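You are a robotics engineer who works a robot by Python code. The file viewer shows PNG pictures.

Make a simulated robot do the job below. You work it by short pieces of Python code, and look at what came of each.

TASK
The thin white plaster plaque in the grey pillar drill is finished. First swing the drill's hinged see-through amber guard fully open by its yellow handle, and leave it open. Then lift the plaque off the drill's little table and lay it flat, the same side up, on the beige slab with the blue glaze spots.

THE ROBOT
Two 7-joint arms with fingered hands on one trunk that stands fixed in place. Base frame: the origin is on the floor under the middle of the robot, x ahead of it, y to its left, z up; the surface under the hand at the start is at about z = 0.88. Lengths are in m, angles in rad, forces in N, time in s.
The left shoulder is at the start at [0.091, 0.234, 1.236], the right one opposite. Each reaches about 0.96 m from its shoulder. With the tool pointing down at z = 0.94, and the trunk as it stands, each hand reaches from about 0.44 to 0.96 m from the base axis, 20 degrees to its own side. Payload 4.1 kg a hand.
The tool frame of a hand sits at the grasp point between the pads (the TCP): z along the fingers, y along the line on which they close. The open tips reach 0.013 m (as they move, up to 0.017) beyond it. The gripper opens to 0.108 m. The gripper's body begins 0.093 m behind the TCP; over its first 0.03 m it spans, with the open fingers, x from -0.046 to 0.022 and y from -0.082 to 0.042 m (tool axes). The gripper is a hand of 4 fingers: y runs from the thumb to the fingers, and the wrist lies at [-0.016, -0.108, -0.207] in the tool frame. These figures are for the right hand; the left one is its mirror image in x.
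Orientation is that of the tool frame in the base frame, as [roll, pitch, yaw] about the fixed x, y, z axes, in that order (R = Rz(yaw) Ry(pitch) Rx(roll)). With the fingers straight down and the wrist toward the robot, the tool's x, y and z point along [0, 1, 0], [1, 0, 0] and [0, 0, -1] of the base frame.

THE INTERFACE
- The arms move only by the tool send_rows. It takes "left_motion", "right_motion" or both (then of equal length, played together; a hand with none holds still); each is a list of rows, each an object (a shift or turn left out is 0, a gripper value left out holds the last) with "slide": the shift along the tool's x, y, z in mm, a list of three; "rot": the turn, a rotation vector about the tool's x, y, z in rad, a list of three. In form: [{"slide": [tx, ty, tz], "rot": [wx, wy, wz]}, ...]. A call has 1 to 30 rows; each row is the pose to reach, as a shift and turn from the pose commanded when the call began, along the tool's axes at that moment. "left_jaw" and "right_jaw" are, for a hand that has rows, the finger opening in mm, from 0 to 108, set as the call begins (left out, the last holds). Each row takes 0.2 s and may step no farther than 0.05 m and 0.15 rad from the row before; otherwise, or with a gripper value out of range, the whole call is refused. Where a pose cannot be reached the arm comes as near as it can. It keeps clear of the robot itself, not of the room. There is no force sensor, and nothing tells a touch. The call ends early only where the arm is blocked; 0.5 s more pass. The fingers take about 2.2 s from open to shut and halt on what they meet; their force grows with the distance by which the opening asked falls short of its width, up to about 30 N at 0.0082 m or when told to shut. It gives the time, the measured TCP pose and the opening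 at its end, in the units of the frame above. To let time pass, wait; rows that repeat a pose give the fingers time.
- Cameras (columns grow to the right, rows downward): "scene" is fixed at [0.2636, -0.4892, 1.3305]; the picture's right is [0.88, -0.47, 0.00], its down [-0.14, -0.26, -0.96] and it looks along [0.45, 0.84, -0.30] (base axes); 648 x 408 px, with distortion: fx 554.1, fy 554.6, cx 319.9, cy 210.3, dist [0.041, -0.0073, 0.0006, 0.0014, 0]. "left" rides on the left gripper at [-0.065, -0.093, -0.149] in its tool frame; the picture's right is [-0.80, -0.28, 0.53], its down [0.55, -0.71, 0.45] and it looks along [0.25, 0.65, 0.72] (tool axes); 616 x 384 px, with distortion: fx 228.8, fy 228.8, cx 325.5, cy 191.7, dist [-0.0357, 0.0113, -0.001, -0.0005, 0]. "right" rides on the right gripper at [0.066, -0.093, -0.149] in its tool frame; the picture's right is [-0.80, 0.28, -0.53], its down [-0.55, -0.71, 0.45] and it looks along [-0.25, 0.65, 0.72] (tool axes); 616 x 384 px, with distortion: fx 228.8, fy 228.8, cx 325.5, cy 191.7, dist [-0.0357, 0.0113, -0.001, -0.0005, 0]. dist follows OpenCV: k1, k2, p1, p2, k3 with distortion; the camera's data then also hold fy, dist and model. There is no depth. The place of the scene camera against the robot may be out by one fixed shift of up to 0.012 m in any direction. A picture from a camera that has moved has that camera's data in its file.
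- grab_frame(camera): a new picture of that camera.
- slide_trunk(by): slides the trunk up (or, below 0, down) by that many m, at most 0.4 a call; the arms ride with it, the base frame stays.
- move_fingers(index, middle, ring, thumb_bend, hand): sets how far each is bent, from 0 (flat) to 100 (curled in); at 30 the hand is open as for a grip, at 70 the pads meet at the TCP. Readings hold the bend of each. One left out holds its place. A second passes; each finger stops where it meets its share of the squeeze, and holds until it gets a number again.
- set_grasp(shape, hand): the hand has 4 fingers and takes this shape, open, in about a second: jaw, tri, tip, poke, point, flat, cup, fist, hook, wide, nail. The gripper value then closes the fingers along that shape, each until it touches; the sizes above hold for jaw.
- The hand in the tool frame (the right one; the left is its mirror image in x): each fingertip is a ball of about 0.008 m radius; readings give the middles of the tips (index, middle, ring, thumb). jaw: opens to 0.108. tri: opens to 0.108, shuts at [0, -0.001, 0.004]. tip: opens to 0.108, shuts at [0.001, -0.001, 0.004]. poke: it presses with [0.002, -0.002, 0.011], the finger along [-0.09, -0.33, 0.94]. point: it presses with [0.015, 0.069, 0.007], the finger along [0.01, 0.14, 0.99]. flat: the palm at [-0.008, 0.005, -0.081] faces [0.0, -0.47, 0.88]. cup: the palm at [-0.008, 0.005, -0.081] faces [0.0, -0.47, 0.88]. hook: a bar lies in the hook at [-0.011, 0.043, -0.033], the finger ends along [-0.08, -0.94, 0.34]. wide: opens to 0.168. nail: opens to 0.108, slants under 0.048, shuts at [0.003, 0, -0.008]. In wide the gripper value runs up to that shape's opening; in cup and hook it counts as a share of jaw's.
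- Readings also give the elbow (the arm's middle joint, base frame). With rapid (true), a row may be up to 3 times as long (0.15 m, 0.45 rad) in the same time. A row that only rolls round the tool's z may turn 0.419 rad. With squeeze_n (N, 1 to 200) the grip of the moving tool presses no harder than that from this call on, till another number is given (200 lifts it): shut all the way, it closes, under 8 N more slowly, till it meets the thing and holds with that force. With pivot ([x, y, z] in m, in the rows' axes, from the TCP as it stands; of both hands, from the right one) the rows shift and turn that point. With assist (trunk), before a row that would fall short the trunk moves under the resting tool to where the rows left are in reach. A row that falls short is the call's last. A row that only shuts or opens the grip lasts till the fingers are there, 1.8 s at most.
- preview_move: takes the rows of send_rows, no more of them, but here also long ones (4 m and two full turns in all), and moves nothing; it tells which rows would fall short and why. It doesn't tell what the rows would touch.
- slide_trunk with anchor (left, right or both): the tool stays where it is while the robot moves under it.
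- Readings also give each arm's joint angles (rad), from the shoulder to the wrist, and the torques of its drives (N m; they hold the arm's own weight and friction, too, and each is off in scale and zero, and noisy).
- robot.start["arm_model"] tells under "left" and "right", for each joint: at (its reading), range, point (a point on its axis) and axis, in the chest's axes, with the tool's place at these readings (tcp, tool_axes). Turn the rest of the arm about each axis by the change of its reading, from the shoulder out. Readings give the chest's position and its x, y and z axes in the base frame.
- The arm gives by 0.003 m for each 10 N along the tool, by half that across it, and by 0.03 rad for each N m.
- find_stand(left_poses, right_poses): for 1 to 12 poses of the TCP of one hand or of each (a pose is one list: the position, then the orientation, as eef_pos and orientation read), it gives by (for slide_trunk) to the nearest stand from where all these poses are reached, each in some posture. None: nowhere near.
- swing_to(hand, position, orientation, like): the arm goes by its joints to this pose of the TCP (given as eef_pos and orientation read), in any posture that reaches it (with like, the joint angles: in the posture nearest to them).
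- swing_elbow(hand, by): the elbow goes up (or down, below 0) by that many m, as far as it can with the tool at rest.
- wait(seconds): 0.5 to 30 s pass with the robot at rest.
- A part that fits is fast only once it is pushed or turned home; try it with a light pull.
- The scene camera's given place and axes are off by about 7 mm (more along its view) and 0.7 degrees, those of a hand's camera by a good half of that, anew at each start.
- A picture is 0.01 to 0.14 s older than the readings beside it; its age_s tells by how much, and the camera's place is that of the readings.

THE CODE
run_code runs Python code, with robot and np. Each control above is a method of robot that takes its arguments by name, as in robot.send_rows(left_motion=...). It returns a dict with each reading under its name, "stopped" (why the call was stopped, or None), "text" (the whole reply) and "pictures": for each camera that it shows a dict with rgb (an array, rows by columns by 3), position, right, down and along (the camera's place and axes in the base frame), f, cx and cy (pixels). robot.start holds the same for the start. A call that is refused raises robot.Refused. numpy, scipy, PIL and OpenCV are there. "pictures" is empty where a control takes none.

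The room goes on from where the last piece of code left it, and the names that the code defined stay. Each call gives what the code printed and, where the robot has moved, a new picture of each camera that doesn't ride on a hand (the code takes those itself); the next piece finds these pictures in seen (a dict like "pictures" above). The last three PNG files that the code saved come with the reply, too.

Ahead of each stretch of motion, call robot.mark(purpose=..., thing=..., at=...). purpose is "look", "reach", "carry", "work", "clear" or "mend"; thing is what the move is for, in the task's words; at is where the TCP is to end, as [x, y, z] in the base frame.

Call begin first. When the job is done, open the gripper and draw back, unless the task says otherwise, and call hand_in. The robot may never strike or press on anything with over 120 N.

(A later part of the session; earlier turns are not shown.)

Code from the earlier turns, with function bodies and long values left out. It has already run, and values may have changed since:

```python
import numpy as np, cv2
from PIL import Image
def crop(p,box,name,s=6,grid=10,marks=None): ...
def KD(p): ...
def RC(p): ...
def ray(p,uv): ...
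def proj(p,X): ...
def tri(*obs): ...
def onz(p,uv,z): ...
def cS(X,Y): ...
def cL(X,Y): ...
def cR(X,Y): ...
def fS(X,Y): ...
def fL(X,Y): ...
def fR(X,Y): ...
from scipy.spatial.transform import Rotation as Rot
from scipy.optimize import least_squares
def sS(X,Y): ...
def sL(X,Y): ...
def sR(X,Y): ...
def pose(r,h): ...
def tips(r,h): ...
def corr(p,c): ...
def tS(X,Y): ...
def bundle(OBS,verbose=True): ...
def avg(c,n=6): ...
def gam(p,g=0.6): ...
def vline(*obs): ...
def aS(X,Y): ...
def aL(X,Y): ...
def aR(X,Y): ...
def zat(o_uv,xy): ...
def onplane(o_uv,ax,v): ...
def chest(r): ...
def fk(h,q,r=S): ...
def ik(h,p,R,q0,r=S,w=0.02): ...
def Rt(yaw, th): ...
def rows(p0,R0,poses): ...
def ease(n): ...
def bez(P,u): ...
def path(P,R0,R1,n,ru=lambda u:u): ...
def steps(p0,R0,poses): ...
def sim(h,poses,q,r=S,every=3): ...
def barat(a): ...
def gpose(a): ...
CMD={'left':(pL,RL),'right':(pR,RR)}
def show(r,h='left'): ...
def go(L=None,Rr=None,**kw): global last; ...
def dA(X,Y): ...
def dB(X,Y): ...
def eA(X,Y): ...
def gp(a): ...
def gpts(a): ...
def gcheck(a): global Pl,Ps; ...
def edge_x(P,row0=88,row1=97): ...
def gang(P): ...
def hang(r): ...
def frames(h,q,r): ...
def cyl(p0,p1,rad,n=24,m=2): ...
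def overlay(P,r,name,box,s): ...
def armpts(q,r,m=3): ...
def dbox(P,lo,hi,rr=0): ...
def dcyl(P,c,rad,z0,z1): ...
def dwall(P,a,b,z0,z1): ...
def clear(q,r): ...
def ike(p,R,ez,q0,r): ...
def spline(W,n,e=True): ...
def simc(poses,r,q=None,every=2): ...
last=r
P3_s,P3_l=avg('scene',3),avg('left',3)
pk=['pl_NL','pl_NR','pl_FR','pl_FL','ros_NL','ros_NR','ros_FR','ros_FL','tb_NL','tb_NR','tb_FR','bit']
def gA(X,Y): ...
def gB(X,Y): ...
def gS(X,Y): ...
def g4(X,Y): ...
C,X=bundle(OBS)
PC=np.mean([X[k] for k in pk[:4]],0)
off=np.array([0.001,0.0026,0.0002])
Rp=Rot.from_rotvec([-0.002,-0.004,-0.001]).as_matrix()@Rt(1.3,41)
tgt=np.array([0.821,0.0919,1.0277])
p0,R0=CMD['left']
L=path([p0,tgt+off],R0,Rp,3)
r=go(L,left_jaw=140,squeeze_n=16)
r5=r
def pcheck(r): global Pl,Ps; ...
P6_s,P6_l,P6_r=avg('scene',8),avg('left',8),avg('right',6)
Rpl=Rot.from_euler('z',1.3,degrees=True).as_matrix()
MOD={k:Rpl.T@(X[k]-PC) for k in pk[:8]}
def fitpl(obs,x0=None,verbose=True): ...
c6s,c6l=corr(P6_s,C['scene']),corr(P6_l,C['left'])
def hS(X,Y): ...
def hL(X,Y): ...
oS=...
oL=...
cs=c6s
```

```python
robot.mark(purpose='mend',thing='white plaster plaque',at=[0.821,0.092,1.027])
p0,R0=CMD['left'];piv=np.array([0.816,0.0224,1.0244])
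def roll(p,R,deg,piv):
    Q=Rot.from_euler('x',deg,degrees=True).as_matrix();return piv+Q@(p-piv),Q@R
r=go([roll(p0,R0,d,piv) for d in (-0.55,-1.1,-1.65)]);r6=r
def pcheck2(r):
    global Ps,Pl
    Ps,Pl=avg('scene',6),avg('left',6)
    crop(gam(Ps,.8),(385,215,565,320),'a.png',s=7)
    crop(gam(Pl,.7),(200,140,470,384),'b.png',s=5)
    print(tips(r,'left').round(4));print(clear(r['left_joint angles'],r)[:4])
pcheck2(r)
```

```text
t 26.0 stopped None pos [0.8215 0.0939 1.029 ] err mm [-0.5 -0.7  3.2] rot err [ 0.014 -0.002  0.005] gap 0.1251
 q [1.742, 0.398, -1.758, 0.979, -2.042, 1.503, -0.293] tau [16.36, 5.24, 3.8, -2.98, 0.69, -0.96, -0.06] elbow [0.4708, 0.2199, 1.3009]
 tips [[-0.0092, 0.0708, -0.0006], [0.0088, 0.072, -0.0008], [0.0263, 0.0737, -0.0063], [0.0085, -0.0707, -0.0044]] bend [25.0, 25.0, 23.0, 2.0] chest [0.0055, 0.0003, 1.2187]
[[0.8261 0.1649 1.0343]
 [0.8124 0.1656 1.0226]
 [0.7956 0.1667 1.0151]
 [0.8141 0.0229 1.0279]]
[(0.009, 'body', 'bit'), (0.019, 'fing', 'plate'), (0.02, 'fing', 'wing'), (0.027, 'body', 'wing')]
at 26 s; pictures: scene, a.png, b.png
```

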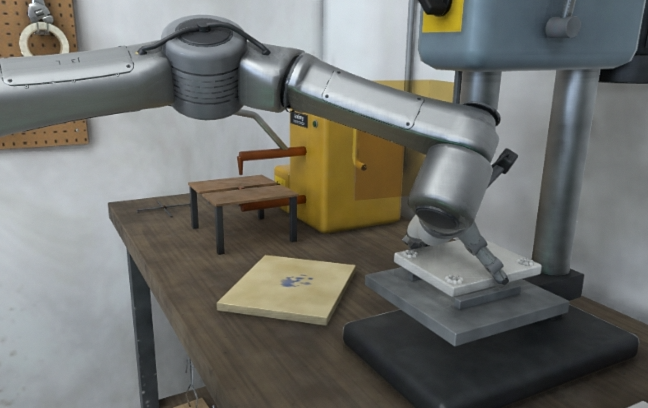

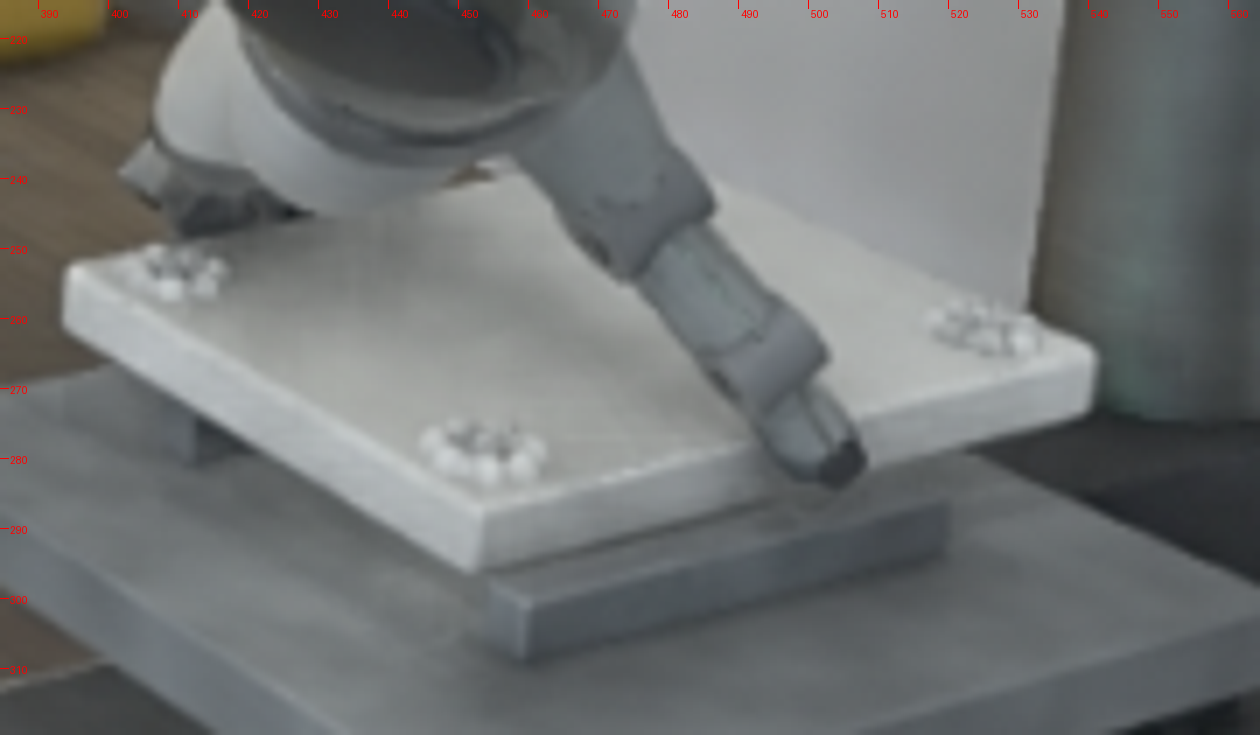

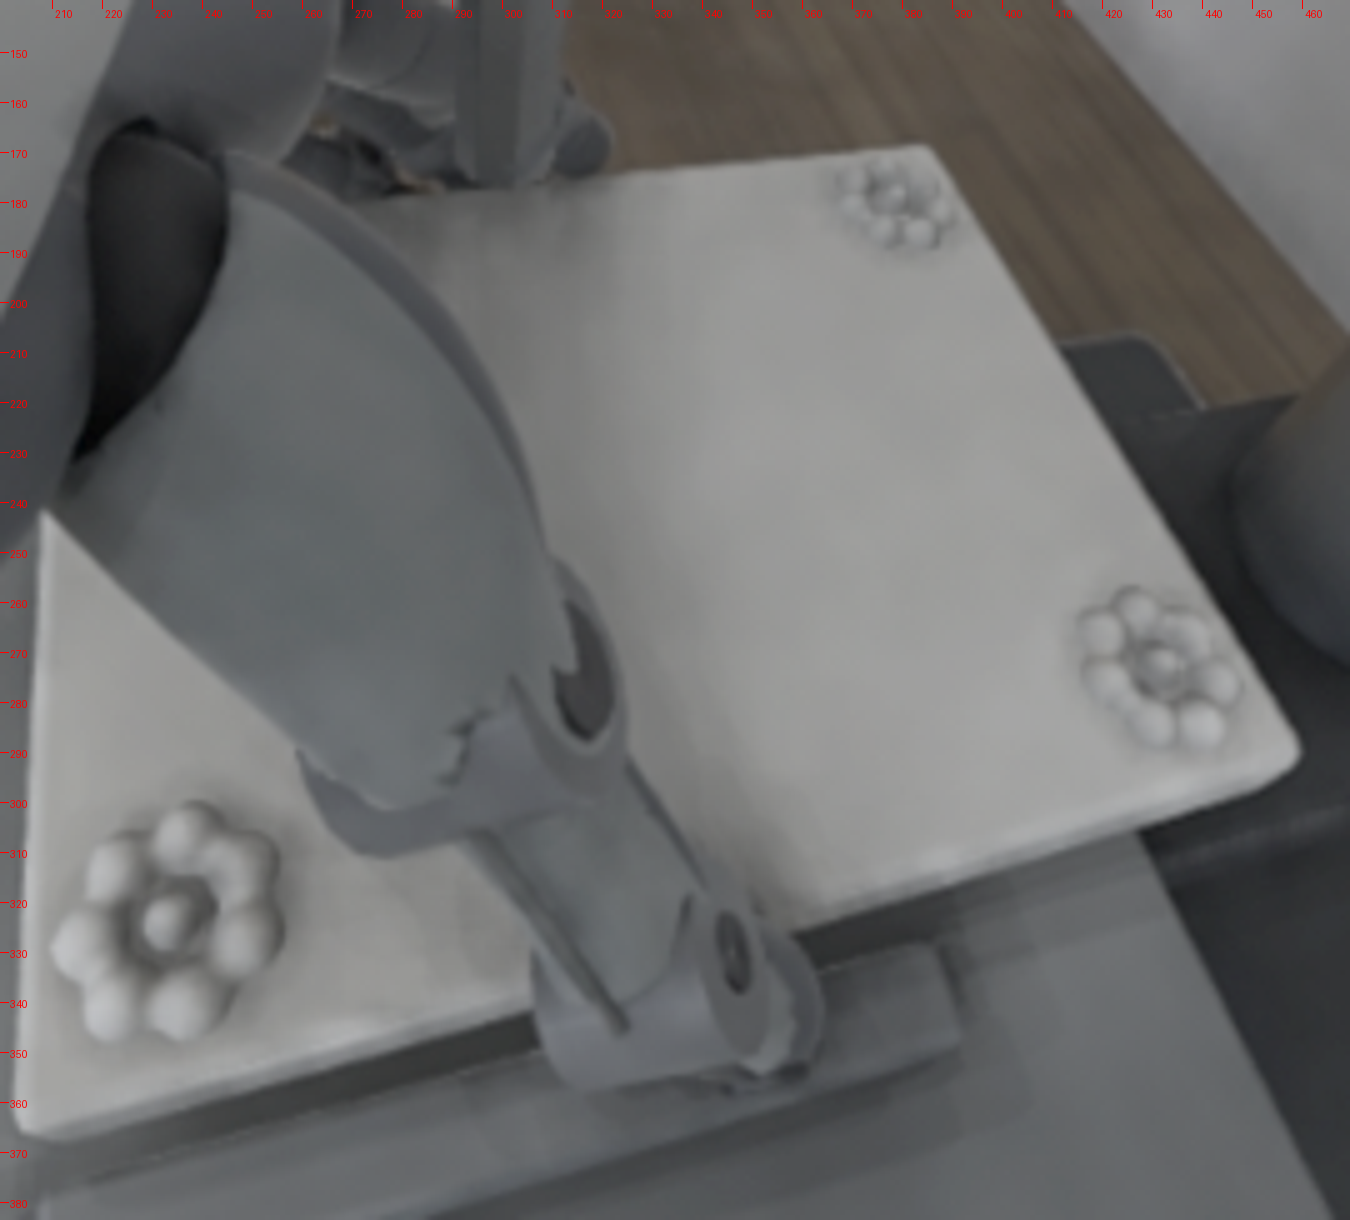

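```python
print(r6['text'])
cs_,cl_=corr(Ps,C['scene']),corr(Pl,C['left'])
oS=[(cs_,'pl_NL',hS(66,268)),(cs_,'pl_NR',hS(483,511)),(cs_,'pl_FR',hS(1099,349)),(cs_,'ros_NL',hS(176,271)),(cs_,'ros_NR',hS(483,447)),(cs_,'ros_FR',hS(985,328))]
oL=[(cl_,'ros_NR',hL(168,920)),(cl_,'ros_FR',hL(1160,667)),(cl_,'ros_FL',hL(894,204)),(cl_,'pl_FL',hL(931,144)),(cl_,'pl_FR',hL(1308,750)),(cl_,'pl_NR',hL(12,1130))]
for o in (oS,oL,oS+oL):
    x=fitpl(o);R=Rot.from_euler('xyz',x[3:]).as_matrix()
    print(((tips(r6,'left')-x[:3])@R*1000).round(1))
T6=tips(r6,'left')
crop(gam(Ps,.8),(475,250,525,305),'a.png',s=16,marks=proj(cs_,T6))
crop(gam(Pl,.6),(260,140,340,200),'b.png',s=12,marks=proj(cl_,T6))
```

```text
clock: 26.0
left_eef_pos: [0.8215, 0.0939, 1.029]
left_orientation: [-3.119, 0.721, -3.1]
left_finger_gap: 0.1251
left_shape: wide
left_bend: [25.0, 25.0, 23.0, 2.0]
left_fingertips: [[-0.0092, 0.0708, -0.0006], [0.0088, 0.072, -0.0008], [0.0263, 0.0737, -0.0063], [0.0085, -0.0707, -0.0044]]
left_joint angles: [1.742, 0.398, -1.758, 0.979, -2.042, 1.503, -0.293]
left_joint torques: [16.36, 5.24, 3.8, -2.98, 0.69, -0.96, -0.06]
left_elbow: [0.4708, 0.2199, 1.3009]
right_eef_pos: [0.5001, -0.082, 1.4717]
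right_orientation: [-3.139, -0.001, 1.571]
right_finger_gap: 0.1077
right_shape: jaw
right_bend: [30.0, 30.0, 30.0, 30.0]
right_fingertips: [[0.009, 0.0606, 0.0041], [-0.0103, 0.0621, 0.0037], [-0.0286, 0.0618, -0.0007], [-0.0066, -0.0605, 0.0015]]
right_joint angles: [2.265, 1.03, -1.11, 1.845, 1.827, -1.805, 1.375]
right_joint torques: [15.1, 0.34, 5.9, -5.8, -1.87, 0.14, -0.09]
right_elbow: [0.3122, -0.3932, 1.5183]
left joints allow a turn about the tool's z of: [1.571, -3.491]
trunk travel left (down, up): [-0.725, 0.215]
chest position: [0.0055, 0.0003, 1.2187]
chest axes: [[1.0, 0.0001, -0.0038], [-0.0001, 1.0, 0.0004], [0.0038, -0.0004, 1.0]]
pose [0.8182 0.0965 1.0292] [1.8 0.3 1.7] res [ 0.4  0.  -0.3 -0.2  0.3  0.2 -0.4 -0.   0.4  0.2 -0.4 -0.3]
[[ 10.   68.3   3.1]
 [ -3.6  69.   -8.8]
 [-20.3  70.4 -16.4]
 [ -6.3 -73.4   0.9]]
pose [0.8203 0.0968 1.0241] [ 1.1 -2.8  0.7] res [-0.  -0.3 -1.  -0.9  0.   0.   1.4  0.3  0.1  0.1  0.   0.6]
[[  7.1  68.2   8.6]
 [ -7.1  68.8  -2.5]
 [-24.2  70.   -9.1]
 [ -6.9 -73.7   5.5]]
pose [0.8208 0.0967 1.0277] [1.6 0.4 1.3] res [ 1.7  0.5  0.6  0.2  1.6  1.   0.9  0.5  1.4  0.6  0.8  0.5 -0.2 -2.3
 -0.4 -1.6  0.1 -0.6  0.9  0.1 -0.4 -0.5 -2.   0.5]
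[[  6.8  68.3   4.7]
 [ -6.8  68.9  -7.1]
 [-23.5  70.2 -14.7]
 [ -8.4 -73.5   2.2]]
at 26 s; pictures: a.png, b.png
```

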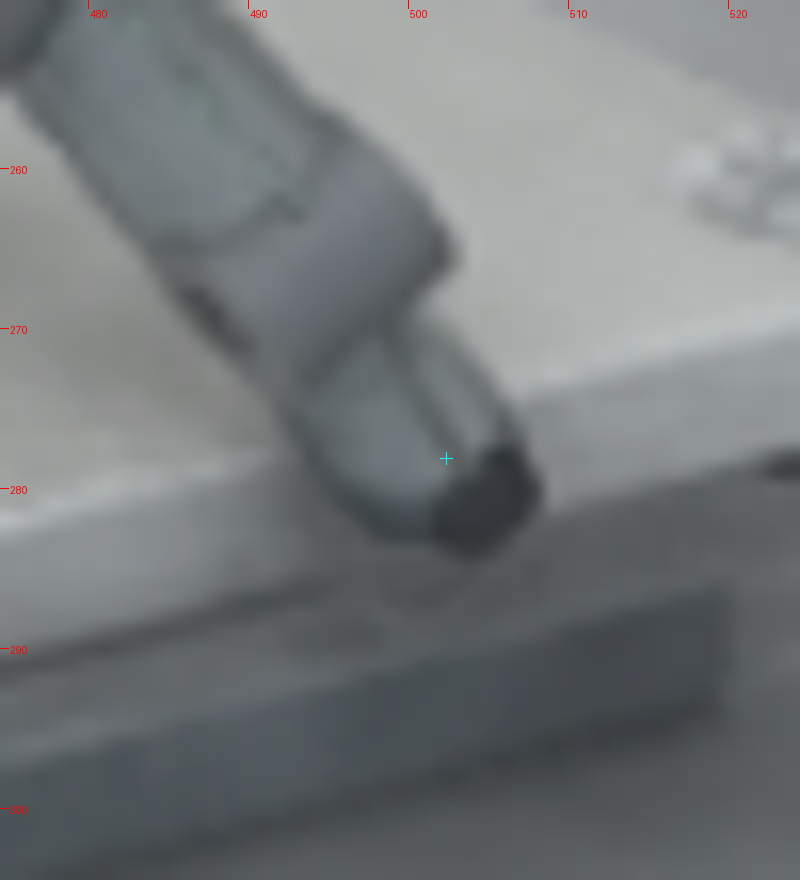

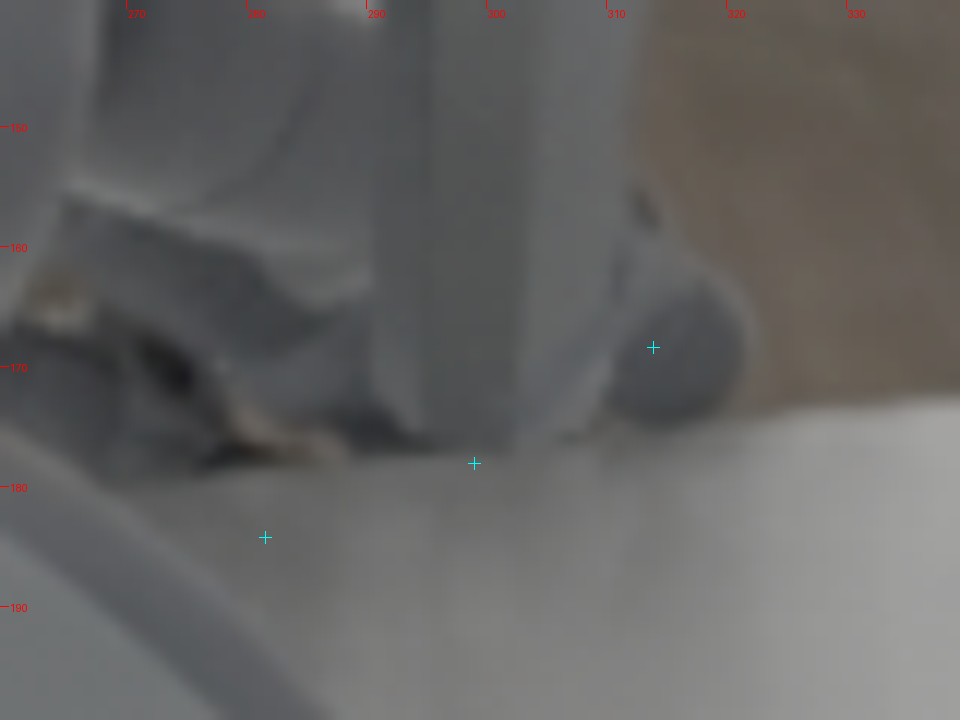

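```python
qq=np.array(r6['left_joint angles'])
for th,xT in [(41,.821),(41,.80),(35,.795),(32,.785),(30,.78),(27,.775),(25,.77)]:
    for dz in (0,0.008):
        q,e=ike([xT,.072,1.026+dz],Rt(1.3,th),1.30,qq,last);print(th,xT,dz,round(e,3),q.round(2),clear(q,last)[:4])
```

```text
41 0.821 0 0.0 [ 1.76  0.33 -1.79  0.91 -2.    1.5  -0.31] [(0.012, 'body', 'bit'), (0.018, 'fing', 'wing'), (0.035, 'fore', 'head'), (0.04, 'body', 'wing')]
41 0.821 0.008 0.0 [ 1.75  0.34 -1.74  0.92 -2.04  1.53 -0.32] [(0.005, 'body', 'bit'), (0.013, 'fing', 'wing'), (0.028, 'fore', 'head'), (0.036, 'end', 'head')]
41 0.8 0 0.0 [ 1.74  0.38 -1.72  1.03 -2.07  1.58 -0.26] [(0.026, 'body', 'bit'), (0.032, 'fing', 'wing'), (0.043, 'fore', 'head'), (0.046, 'fing', 'plate')]
41 0.8 0.008 0.0 [ 1.73  0.39 -1.68  1.04 -2.09  1.6  -0.27] [(0.023, 'body', 'bit'), (0.027, 'fing', 'wing'), (0.037, 'fore', 'head'), (0.045, 'end', 'head')]
35 0.795 0 0.0 [ 1.74  0.37 -1.7   0.98 -2.    1.6  -0.37] [(0.021, 'body', 'bit'), (0.029, 'fore', 'head'), (0.031, 'fing', 'wing'), (0.034, 'end', 'head')]
35 0.795 0.008 0.0 [ 1.73  0.38 -1.66  0.99 -2.03  1.62 -0.39] [(0.02, 'body', 'bit'), (0.023, 'fore', 'head'), (0.026, 'fing', 'wing'), (0.029, 'end', 'head')]
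32 0.785 0 0.0 [ 1.73  0.38 -1.67  0.99 -1.98  1.63 -0.41] [(0.026, 'body', 'bit'), (0.026, 'fore', 'head'), (0.03, 'end', 'head'), (0.036, 'fing', 'wing')]
32 0.785 0.008 0.0 [ 1.73  0.39 -1.63  0.99 -2.01  1.66 -0.43] [(0.02, 'fore', 'head'), (0.025, 'body', 'bit'), (0.025, 'end', 'head'), (0.033, 'fing', 'wing')]
30 0.78 0 0.0 [ 1.73  0.39 -1.66  0.98 -1.97  1.65 -0.44] [(0.023, 'fore', 'head'), (0.026, 'end', 'head'), (0.028, 'body', 'bit'), (0.039, 'fing', 'wing')]
30 0.78 0.008 0.0 [ 1.73  0.4  -1.62  0.99 -1.99  1.67 -0.45] [(0.018, 'fore', 'head'), (0.022, 'end', 'head'), (0.027, 'body', 'bit'), (0.035, 'fing', 'wing')]
27 0.775 0 0.0 [ 1.73  0.39 -1.65  0.96 -1.94  1.67 -0.49] [(0.019, 'fore', 'head'), (0.02, 'end', 'head'), (0.028, 'body', 'bit'), (0.038, 'end', 'quill')]
27 0.775 0.008 0.0 [ 1.73  0.39 -1.61  0.97 -1.96  1.69 -0.5 ] [(0.013, 'fore', 'head'), (0.015, 'end', 'head'), (0.028, 'body', 'bit'), (0.038, 'end', 'quill')]
25 0.77 0 0.0 [ 1.73  0.39 -1.64  0.96 -1.92  1.68 -0.52] [(0.016, 'end', 'head'), (0.017, 'fore', 'head'), (0.03, 'body', 'bit'), (0.036, 'end', 'quill')]
25 0.77 0.008 0.0 [ 1.73  0.39 -1.6   0.96 -1.95  1.71 -0.53] [(0.011, 'fore', 'head'), (0.012, 'end', 'head'), (0.03, 'body', 'bit'), (0.036, 'end', 'quill')]
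at 26 s; pictures: none, as the robot has not moved
```

```python
robot.mark(purpose='mend',thing='white plaster plaque',at=[0.785,0.070,1.029])
p0,R0=CMD['left'];piv=np.array([0.816,0.128,1.0145])
L=[]
for d,dx,dy,dz in [(-1.4,0,0,.0005),(-2.8,0,0,.001),(-2.8,-.002,-.004,.001),(-2.8,-.005,-.009,.001),(-2.6,-.008,-.013,.001)]:
    p,R=roll(p0,R0,d,piv);L.append((p+[dx,dy,dz],R))
r=go(L);r7=r
pcheck2(r)
```

```text
t 27.5 stopped None pos [0.8143 0.0875 1.0277] err mm [ 0.3  5.4 -0.6] rot err [ 0.007  0.001 -0.006] gap 0.1246
 q [1.744, 0.417, -1.737, 1.019, -2.026, 1.491, -0.267] tau [19.27, -0.48, 6.53, 1.48, 2.98, -1.82, 0.08] elbow [0.4708, 0.2265, 1.3056]
 tips [[-0.0097, 0.0729, -0.002], [0.0081, 0.0751, -0.0008], [0.0265, 0.0775, -0.0086], [0.0081, -0.0697, -0.003]] bend [24.0, 24.0, 21.0, 2.0] chest [0.0058, 0.0024, 1.2191]
[[0.8192 0.1609 1.0305]
 [0.8065 0.162  1.0178]
 [0.7875 0.1637 1.0114]
 [0.8073 0.0176 1.0295]]
[(0.012, 'body', 'bit'), (0.025, 'fing', 'plate'), (0.025, 'fing', 'wing'), (0.029, 'cam', 'chuck')]
at 27 s; pictures: scene, a.png, b.png
```

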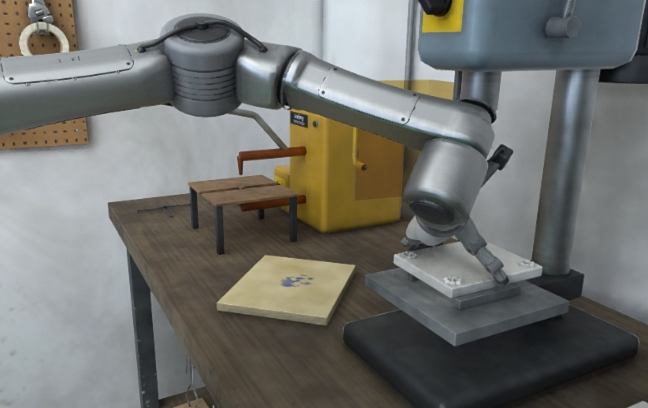

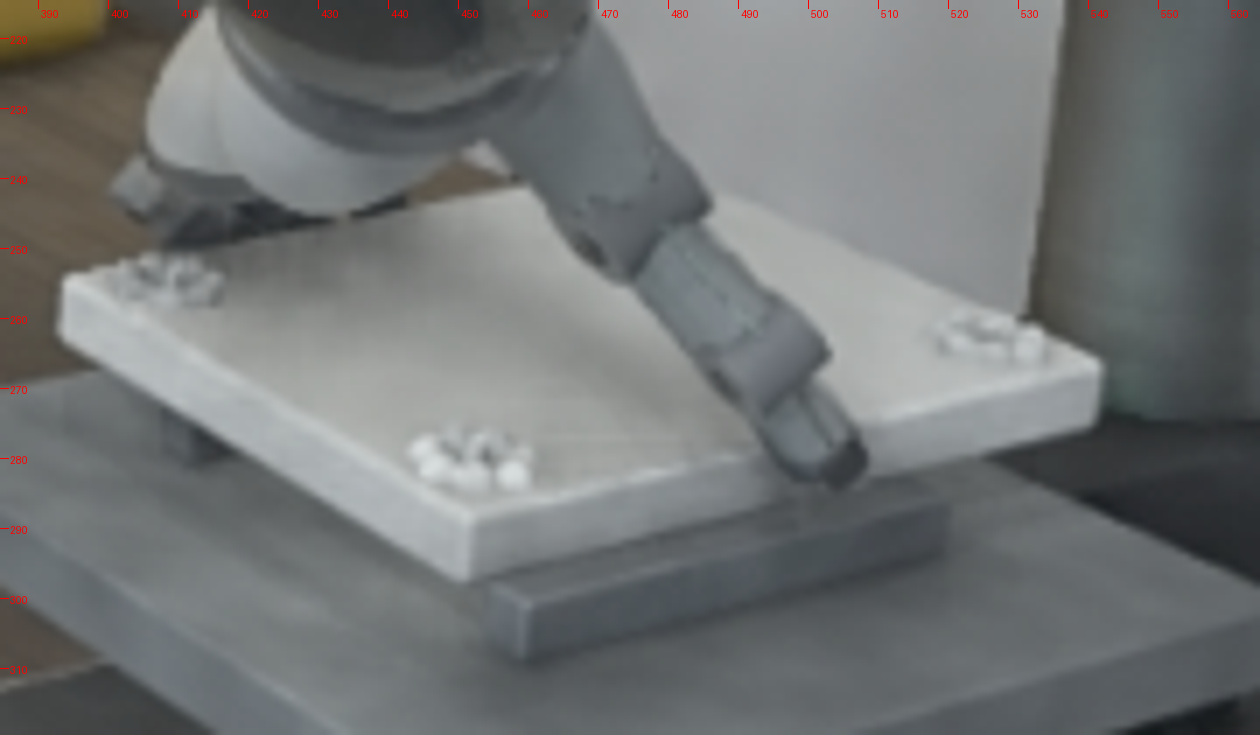

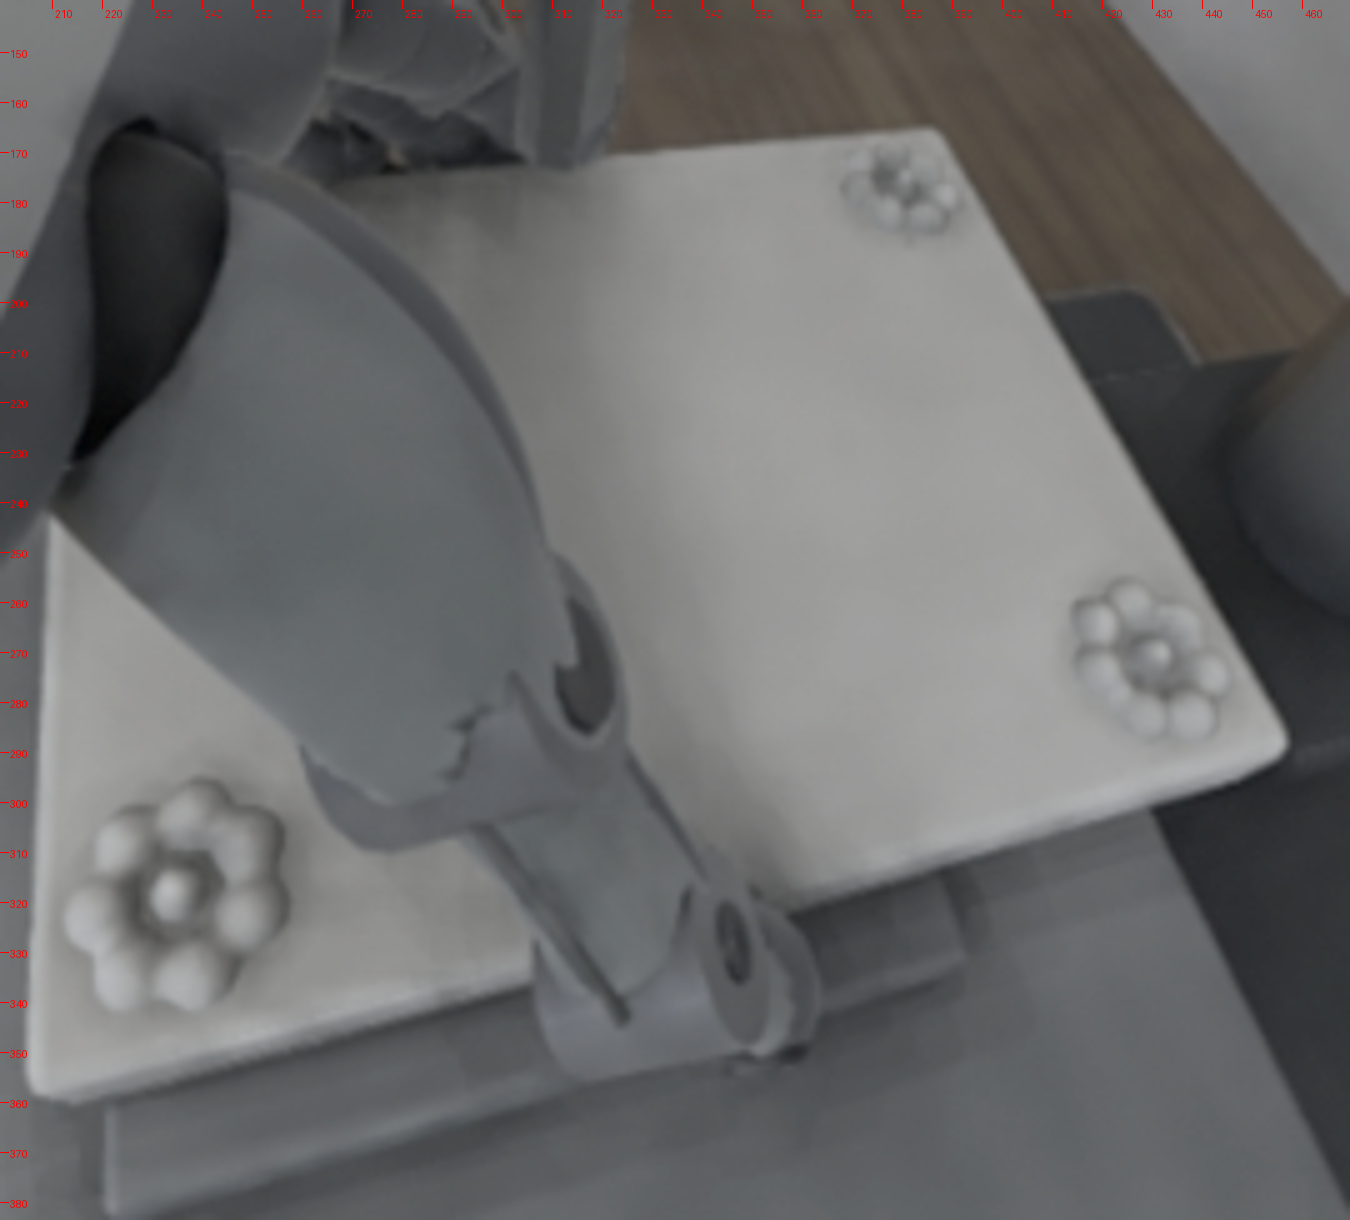

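```python
cs_,cl_=corr(Ps,C['scene']),corr(Pl,C['left'])
oS=[(cs_,'pl_NL',hS(62,279)),(cs_,'pl_NR',hS(470,518)),(cs_,'pl_FR',hS(1104,364)),(cs_,'ros_NL',hS(166,280)),(cs_,'ros_NR',hS(472,456)),(cs_,'ros_FR',hS(992,335))]
oL=[(cl_,'ros_NR',hL(178,893)),(cl_,'ros_FR',hL(1152,658)),(cl_,'ros_FL',hL(902,188)),(cl_,'pl_FL',hL(940,127)),(cl_,'pl_FR',hL(1294,744)),(cl_,'pl_NR',hL(28,1098))]
for o in (oS,oL,oS+oL):
    x=fitpl(o);R=Rot.from_euler('xyz',x[3:]).as_matrix()
    print(((tips(r7,'left')-x[:3])@R*1000).round(1))
    print('bottom corners',[(x[:3]+R@(MOD[k]+[0,0,-.014])).round(4).tolist() for k in pk[:4]])
crop(gam(Ps,.8),(440,255,550,315),'a.png',s=12)
crop(gam(P3_s,.8),(440,255,550,315),'b.png',s=12)
crop(gam(Pl,.6),(190,300,420,384),'c.png',s=6)
```

```text
pose [0.812  0.0904 1.0302] [1.  0.4 0.7] res [-0.1 -0.1 -0.3 -0.1  0.6 -0.3  0.1  0.1  0.5  0.1 -0.8  0.3]
[[  8.   70.4  -0.8]
 [ -4.6  71.4 -13.7]
 [-23.5  73.2 -20.2]
 [ -5.5 -72.7   0.5]]
bottom corners [[0.7274, 0.1535, 1.0179], [0.7273, 0.0258, 1.0156], [0.8961, 0.0277, 1.0144], [0.8968, 0.1555, 1.0168]]
pose [0.8154 0.0916 1.0264] [ 1.  -1.8 -0. ] res [ 0.1 -0.1 -0.7 -0.6 -0.1  0.   1.3  0.3  0.1 -0.  -0.1  0.3]
[[  3.9  69.3   2.8]
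 [ -9.2  70.2  -9.5]
 [-28.4  71.8 -15.3]
 [ -7.9 -73.9   4.6]]
bottom corners [[0.7321, 0.1557, 1.0109], [0.7305, 0.028, 1.0085], [0.8992, 0.0279, 1.0139], [0.9014, 0.1557, 1.0163]]
pose [0.8156 0.0916 1.0287] [1.2 0.1 0.3] res [ 1.4  0.1  0.5  0.5  1.6  0.1  1.5  0.3  1.4  0.6  0.4  0.6 -0.2 -1.2
 -0.5 -1.1 -0.1 -0.3  0.9  0.2 -0.3 -0.5 -1.7  0.3]
[[  3.9  69.3   0.4]
 [ -8.7  70.2 -12.4]
 [-27.7  71.9 -18.8]
 [ -8.7 -73.8   2.3]]
bottom corners [[0.7314, 0.1553, 1.0163], [0.7305, 0.0275, 1.0135], [0.8993, 0.0284, 1.0131], [0.9008, 0.1562, 1.0159]]
at 27 s; pictures: a.png, b.png, c.png
```

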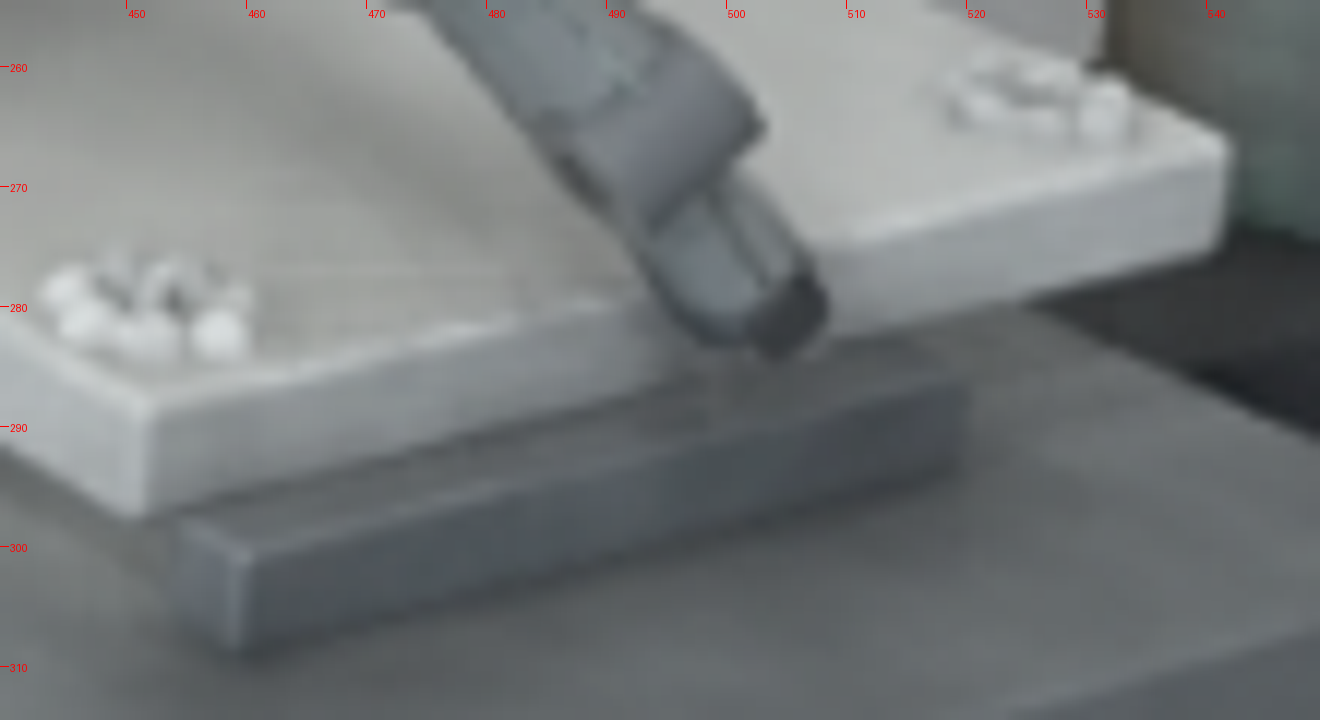

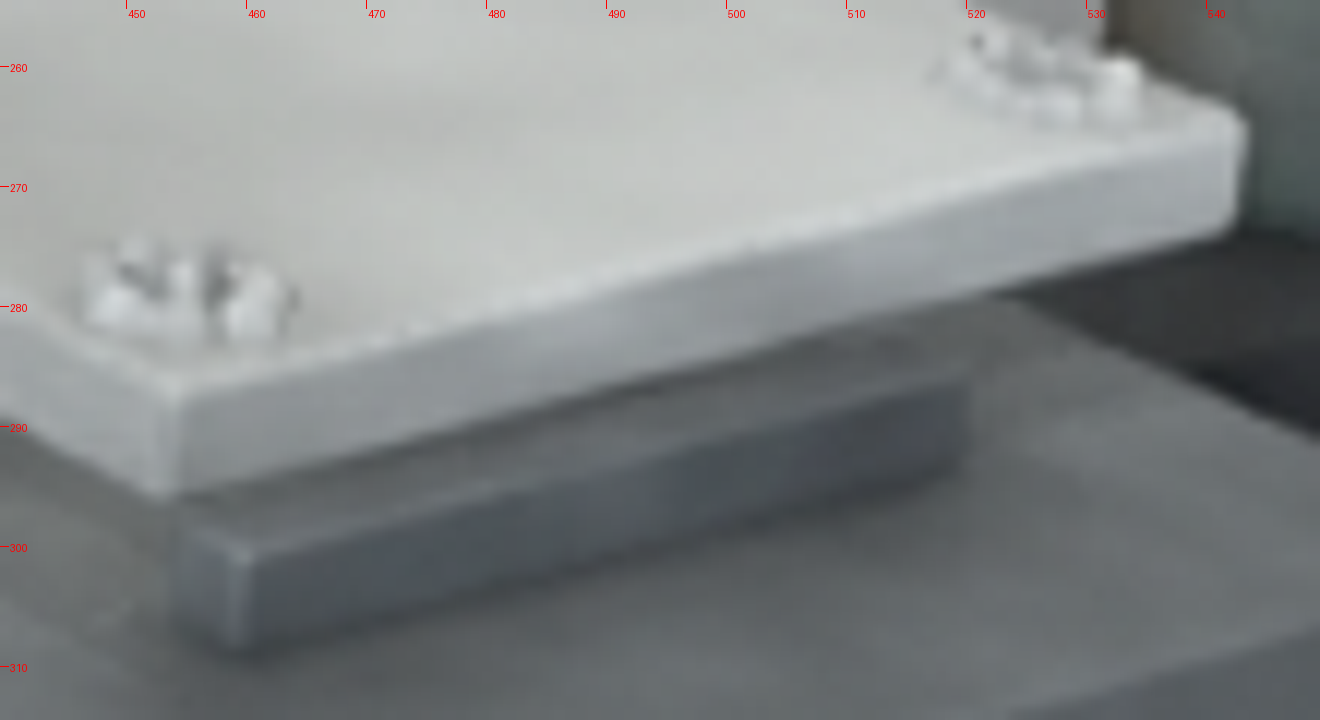

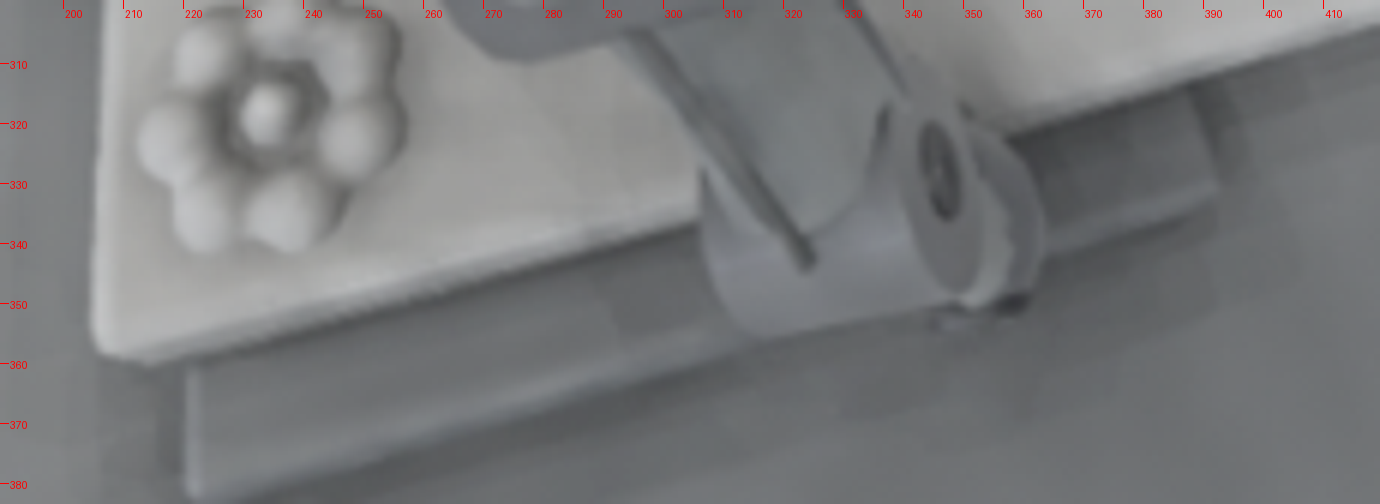

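```python
p0,R0=CMD['left'];piv=np.array([0.81,0.110,1.02])
L=[]
for d,dy in [(-0.6,.003),(-1.8,.006),(-3.1,.007)]:
    p,R=roll(p0,R0,d,piv);L.append((p+[0,dy,0],R))
r=go(L);r8=r
pcheck2(r)
crop(gam(Ps,.8),(440,255,550,315),'c.png',s=12)
```

```text
t 28.6 stopped None pos [0.8129 0.0893 1.0302] err mm [-1.1 -0.3  0.4] rot err [ 0.007  0.003 -0.007] gap 0.1396
 q [1.738, 0.459, -1.717, 1.061, -2.011, 1.466, -0.246] tau [17.54, 4.67, 4.31, -4.07, 0.18, -0.01, 0.0] elbow [0.4712, 0.2414, 1.3092]
 tips [[-0.0082, 0.078, -0.0078], [0.0098, 0.0775, -0.0073], [0.0277, 0.0774, -0.0094], [0.0093, -0.076, -0.005]] bend [22.0, 22.0, 21.0, 0.0] chest [0.0054, -0.0005, 1.2204]
[[0.8128 0.1681 1.0318]
 [0.7995 0.1659 1.0198]
 [0.7846 0.1643 1.0097]
 [0.8038 0.0134 1.0373]]
[(0.01, 'body', 'bit'), (0.02, 'cam', 'chuck'), (0.021, 'end', 'head'), (0.023, 'fing', 'plate')]
at 29 s; pictures: scene, a.png, b.png, c.png
```

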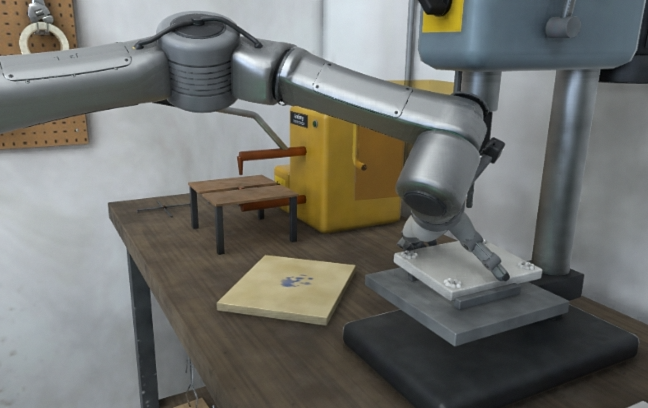

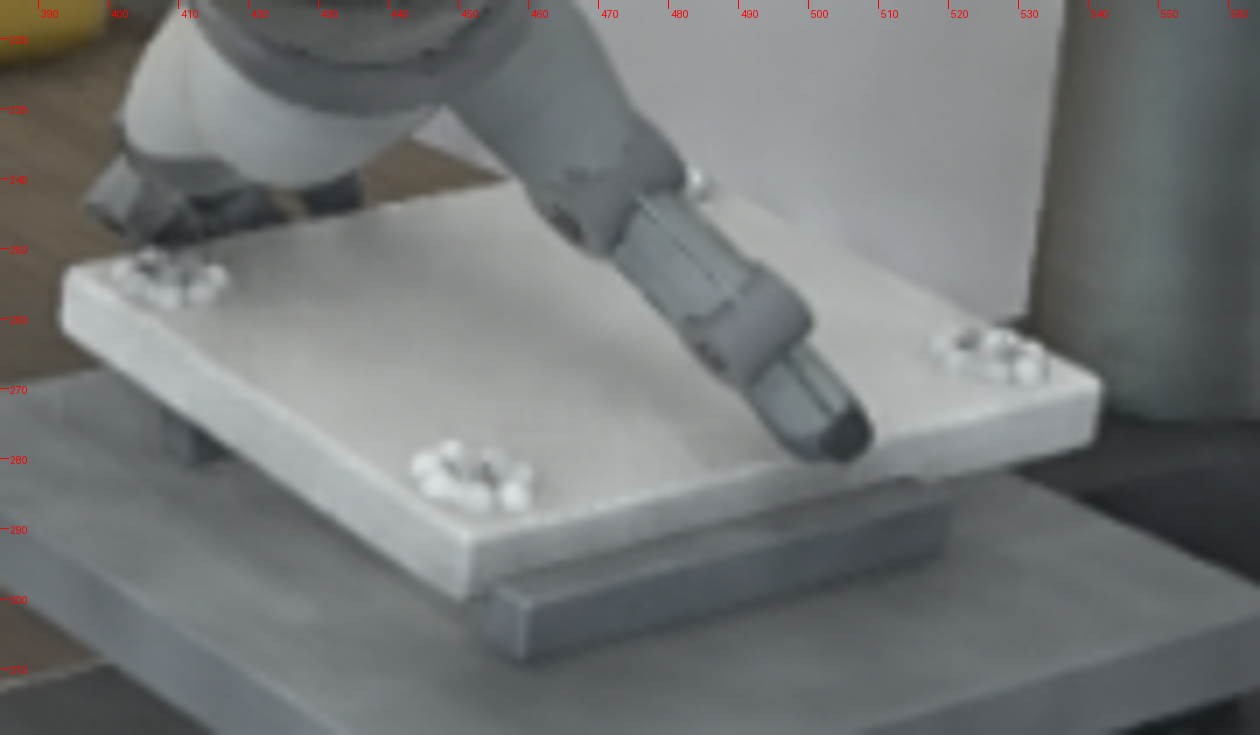

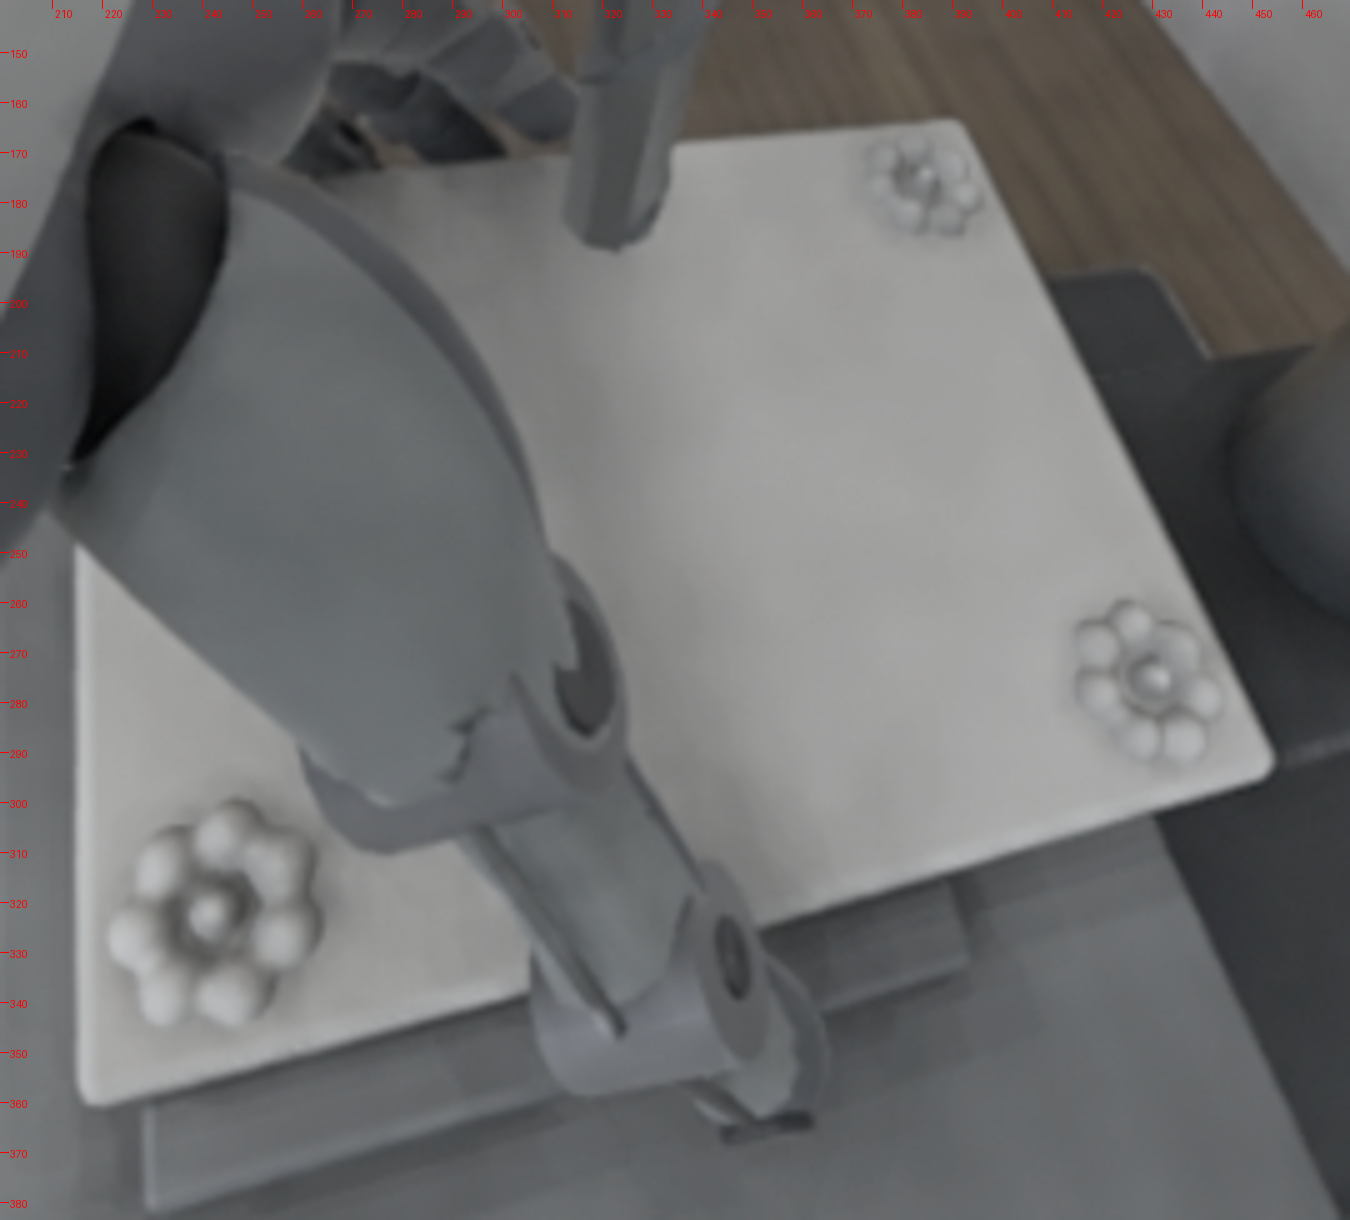

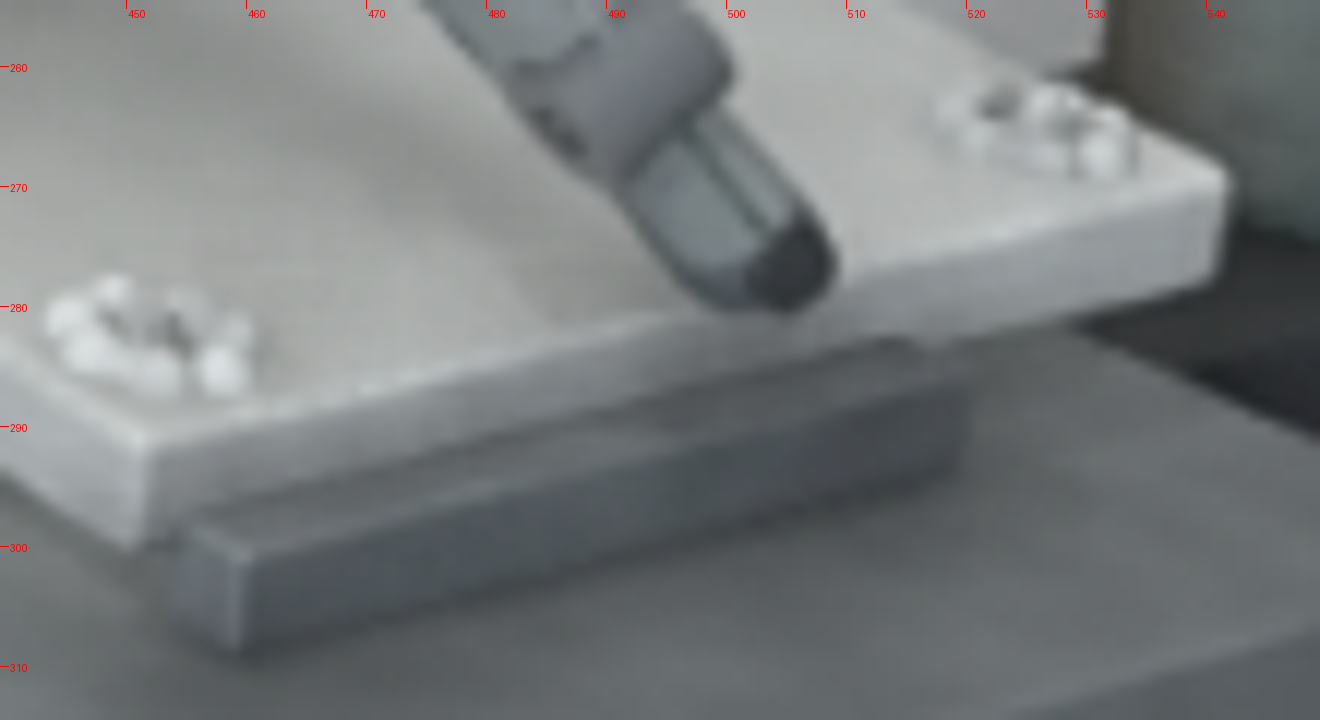

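```python
cs_,cl_=corr(Ps,C['scene']),corr(Pl,C['left'])
oS=[(cs_,'pl_NL',hS(65,268)),(cs_,'pl_NR',hS(469,538)),(cs_,'pl_FR',hS(1104,381)),(cs_,'ros_NL',hS(170,277)),(cs_,'ros_NR',hS(473,474)),(cs_,'ros_FR',hS(992,354))]
oL=[(cl_,'ros_NR',hL(213,914)),(cl_,'ros_FR',hL(1150,682)),(cl_,'ros_FL',hL(922,186)),(cl_,'pl_FL',hL(962,118)),(cl_,'pl_FR',hL(1279,768)),(cl_,'pl_NR',hL(78,1110))]
for o in (oS,oS+oL):
    x=fitpl(o);R=Rot.from_euler('xyz',x[3:]).as_matrix()
    print(((tips(r8,'left')-x[:3])@R*1000).round(1))
    print('top corners',[(x[:3]+R@(MOD[k])).round(4).tolist() for k in pk[:4]])
print(Rot.from_matrix(CMD['left'][1]@Rt(0,41).T).as_euler('xyz',degrees=True),Rot.from_matrix(pose(r8,'left')[1]@Rt(0,41).T).as_euler('xyz',degrees=True))
```

```text
pose [0.8126 0.0903 1.0289] [3.8 0.4 0.5] res [ 0.   0.2 -0.3  0.1  0.5  0.1  0.  -0.2  0.4 -0.1 -0.7 -0.1]
[[  0.9  77.9  -2.3]
 [-12.3  75.  -14.2]
 [-27.1  72.9 -24.3]
 [ -9.6 -76.   13.3]]
top corners [[0.7282, 0.1532, 1.0338], [0.7279, 0.0257, 1.0252], [0.8966, 0.0273, 1.0241], [0.8976, 0.1548, 1.0327]]
pose [0.8144 0.0908 1.0272] [3.7 0.8 0.3] res [ 0.8  0.6  0.1  0.3  0.9  1.4  0.7  0.2  0.9  0.3 -0.2  1.  -0.3 -1.3
 -0.1 -1.4  0.2 -0.5  1.   0.3  0.1 -1.  -2.4  0.8]
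[[ -1.3  77.4  -0.4]
 [-14.3  74.5 -12.5]
 [-29.1  72.3 -22.6]
 [-11.3 -76.5  14.9]]
top corners [[0.7303, 0.1541, 1.0326], [0.7294, 0.0266, 1.0242], [0.8982, 0.0276, 1.0218], [0.8997, 0.1551, 1.0302]]
[-7.46791487 -0.06572578  1.26171102] [-7.06976167  0.11493692  0.87036767]
at 29 s; pictures: none, as the robot has not moved
```

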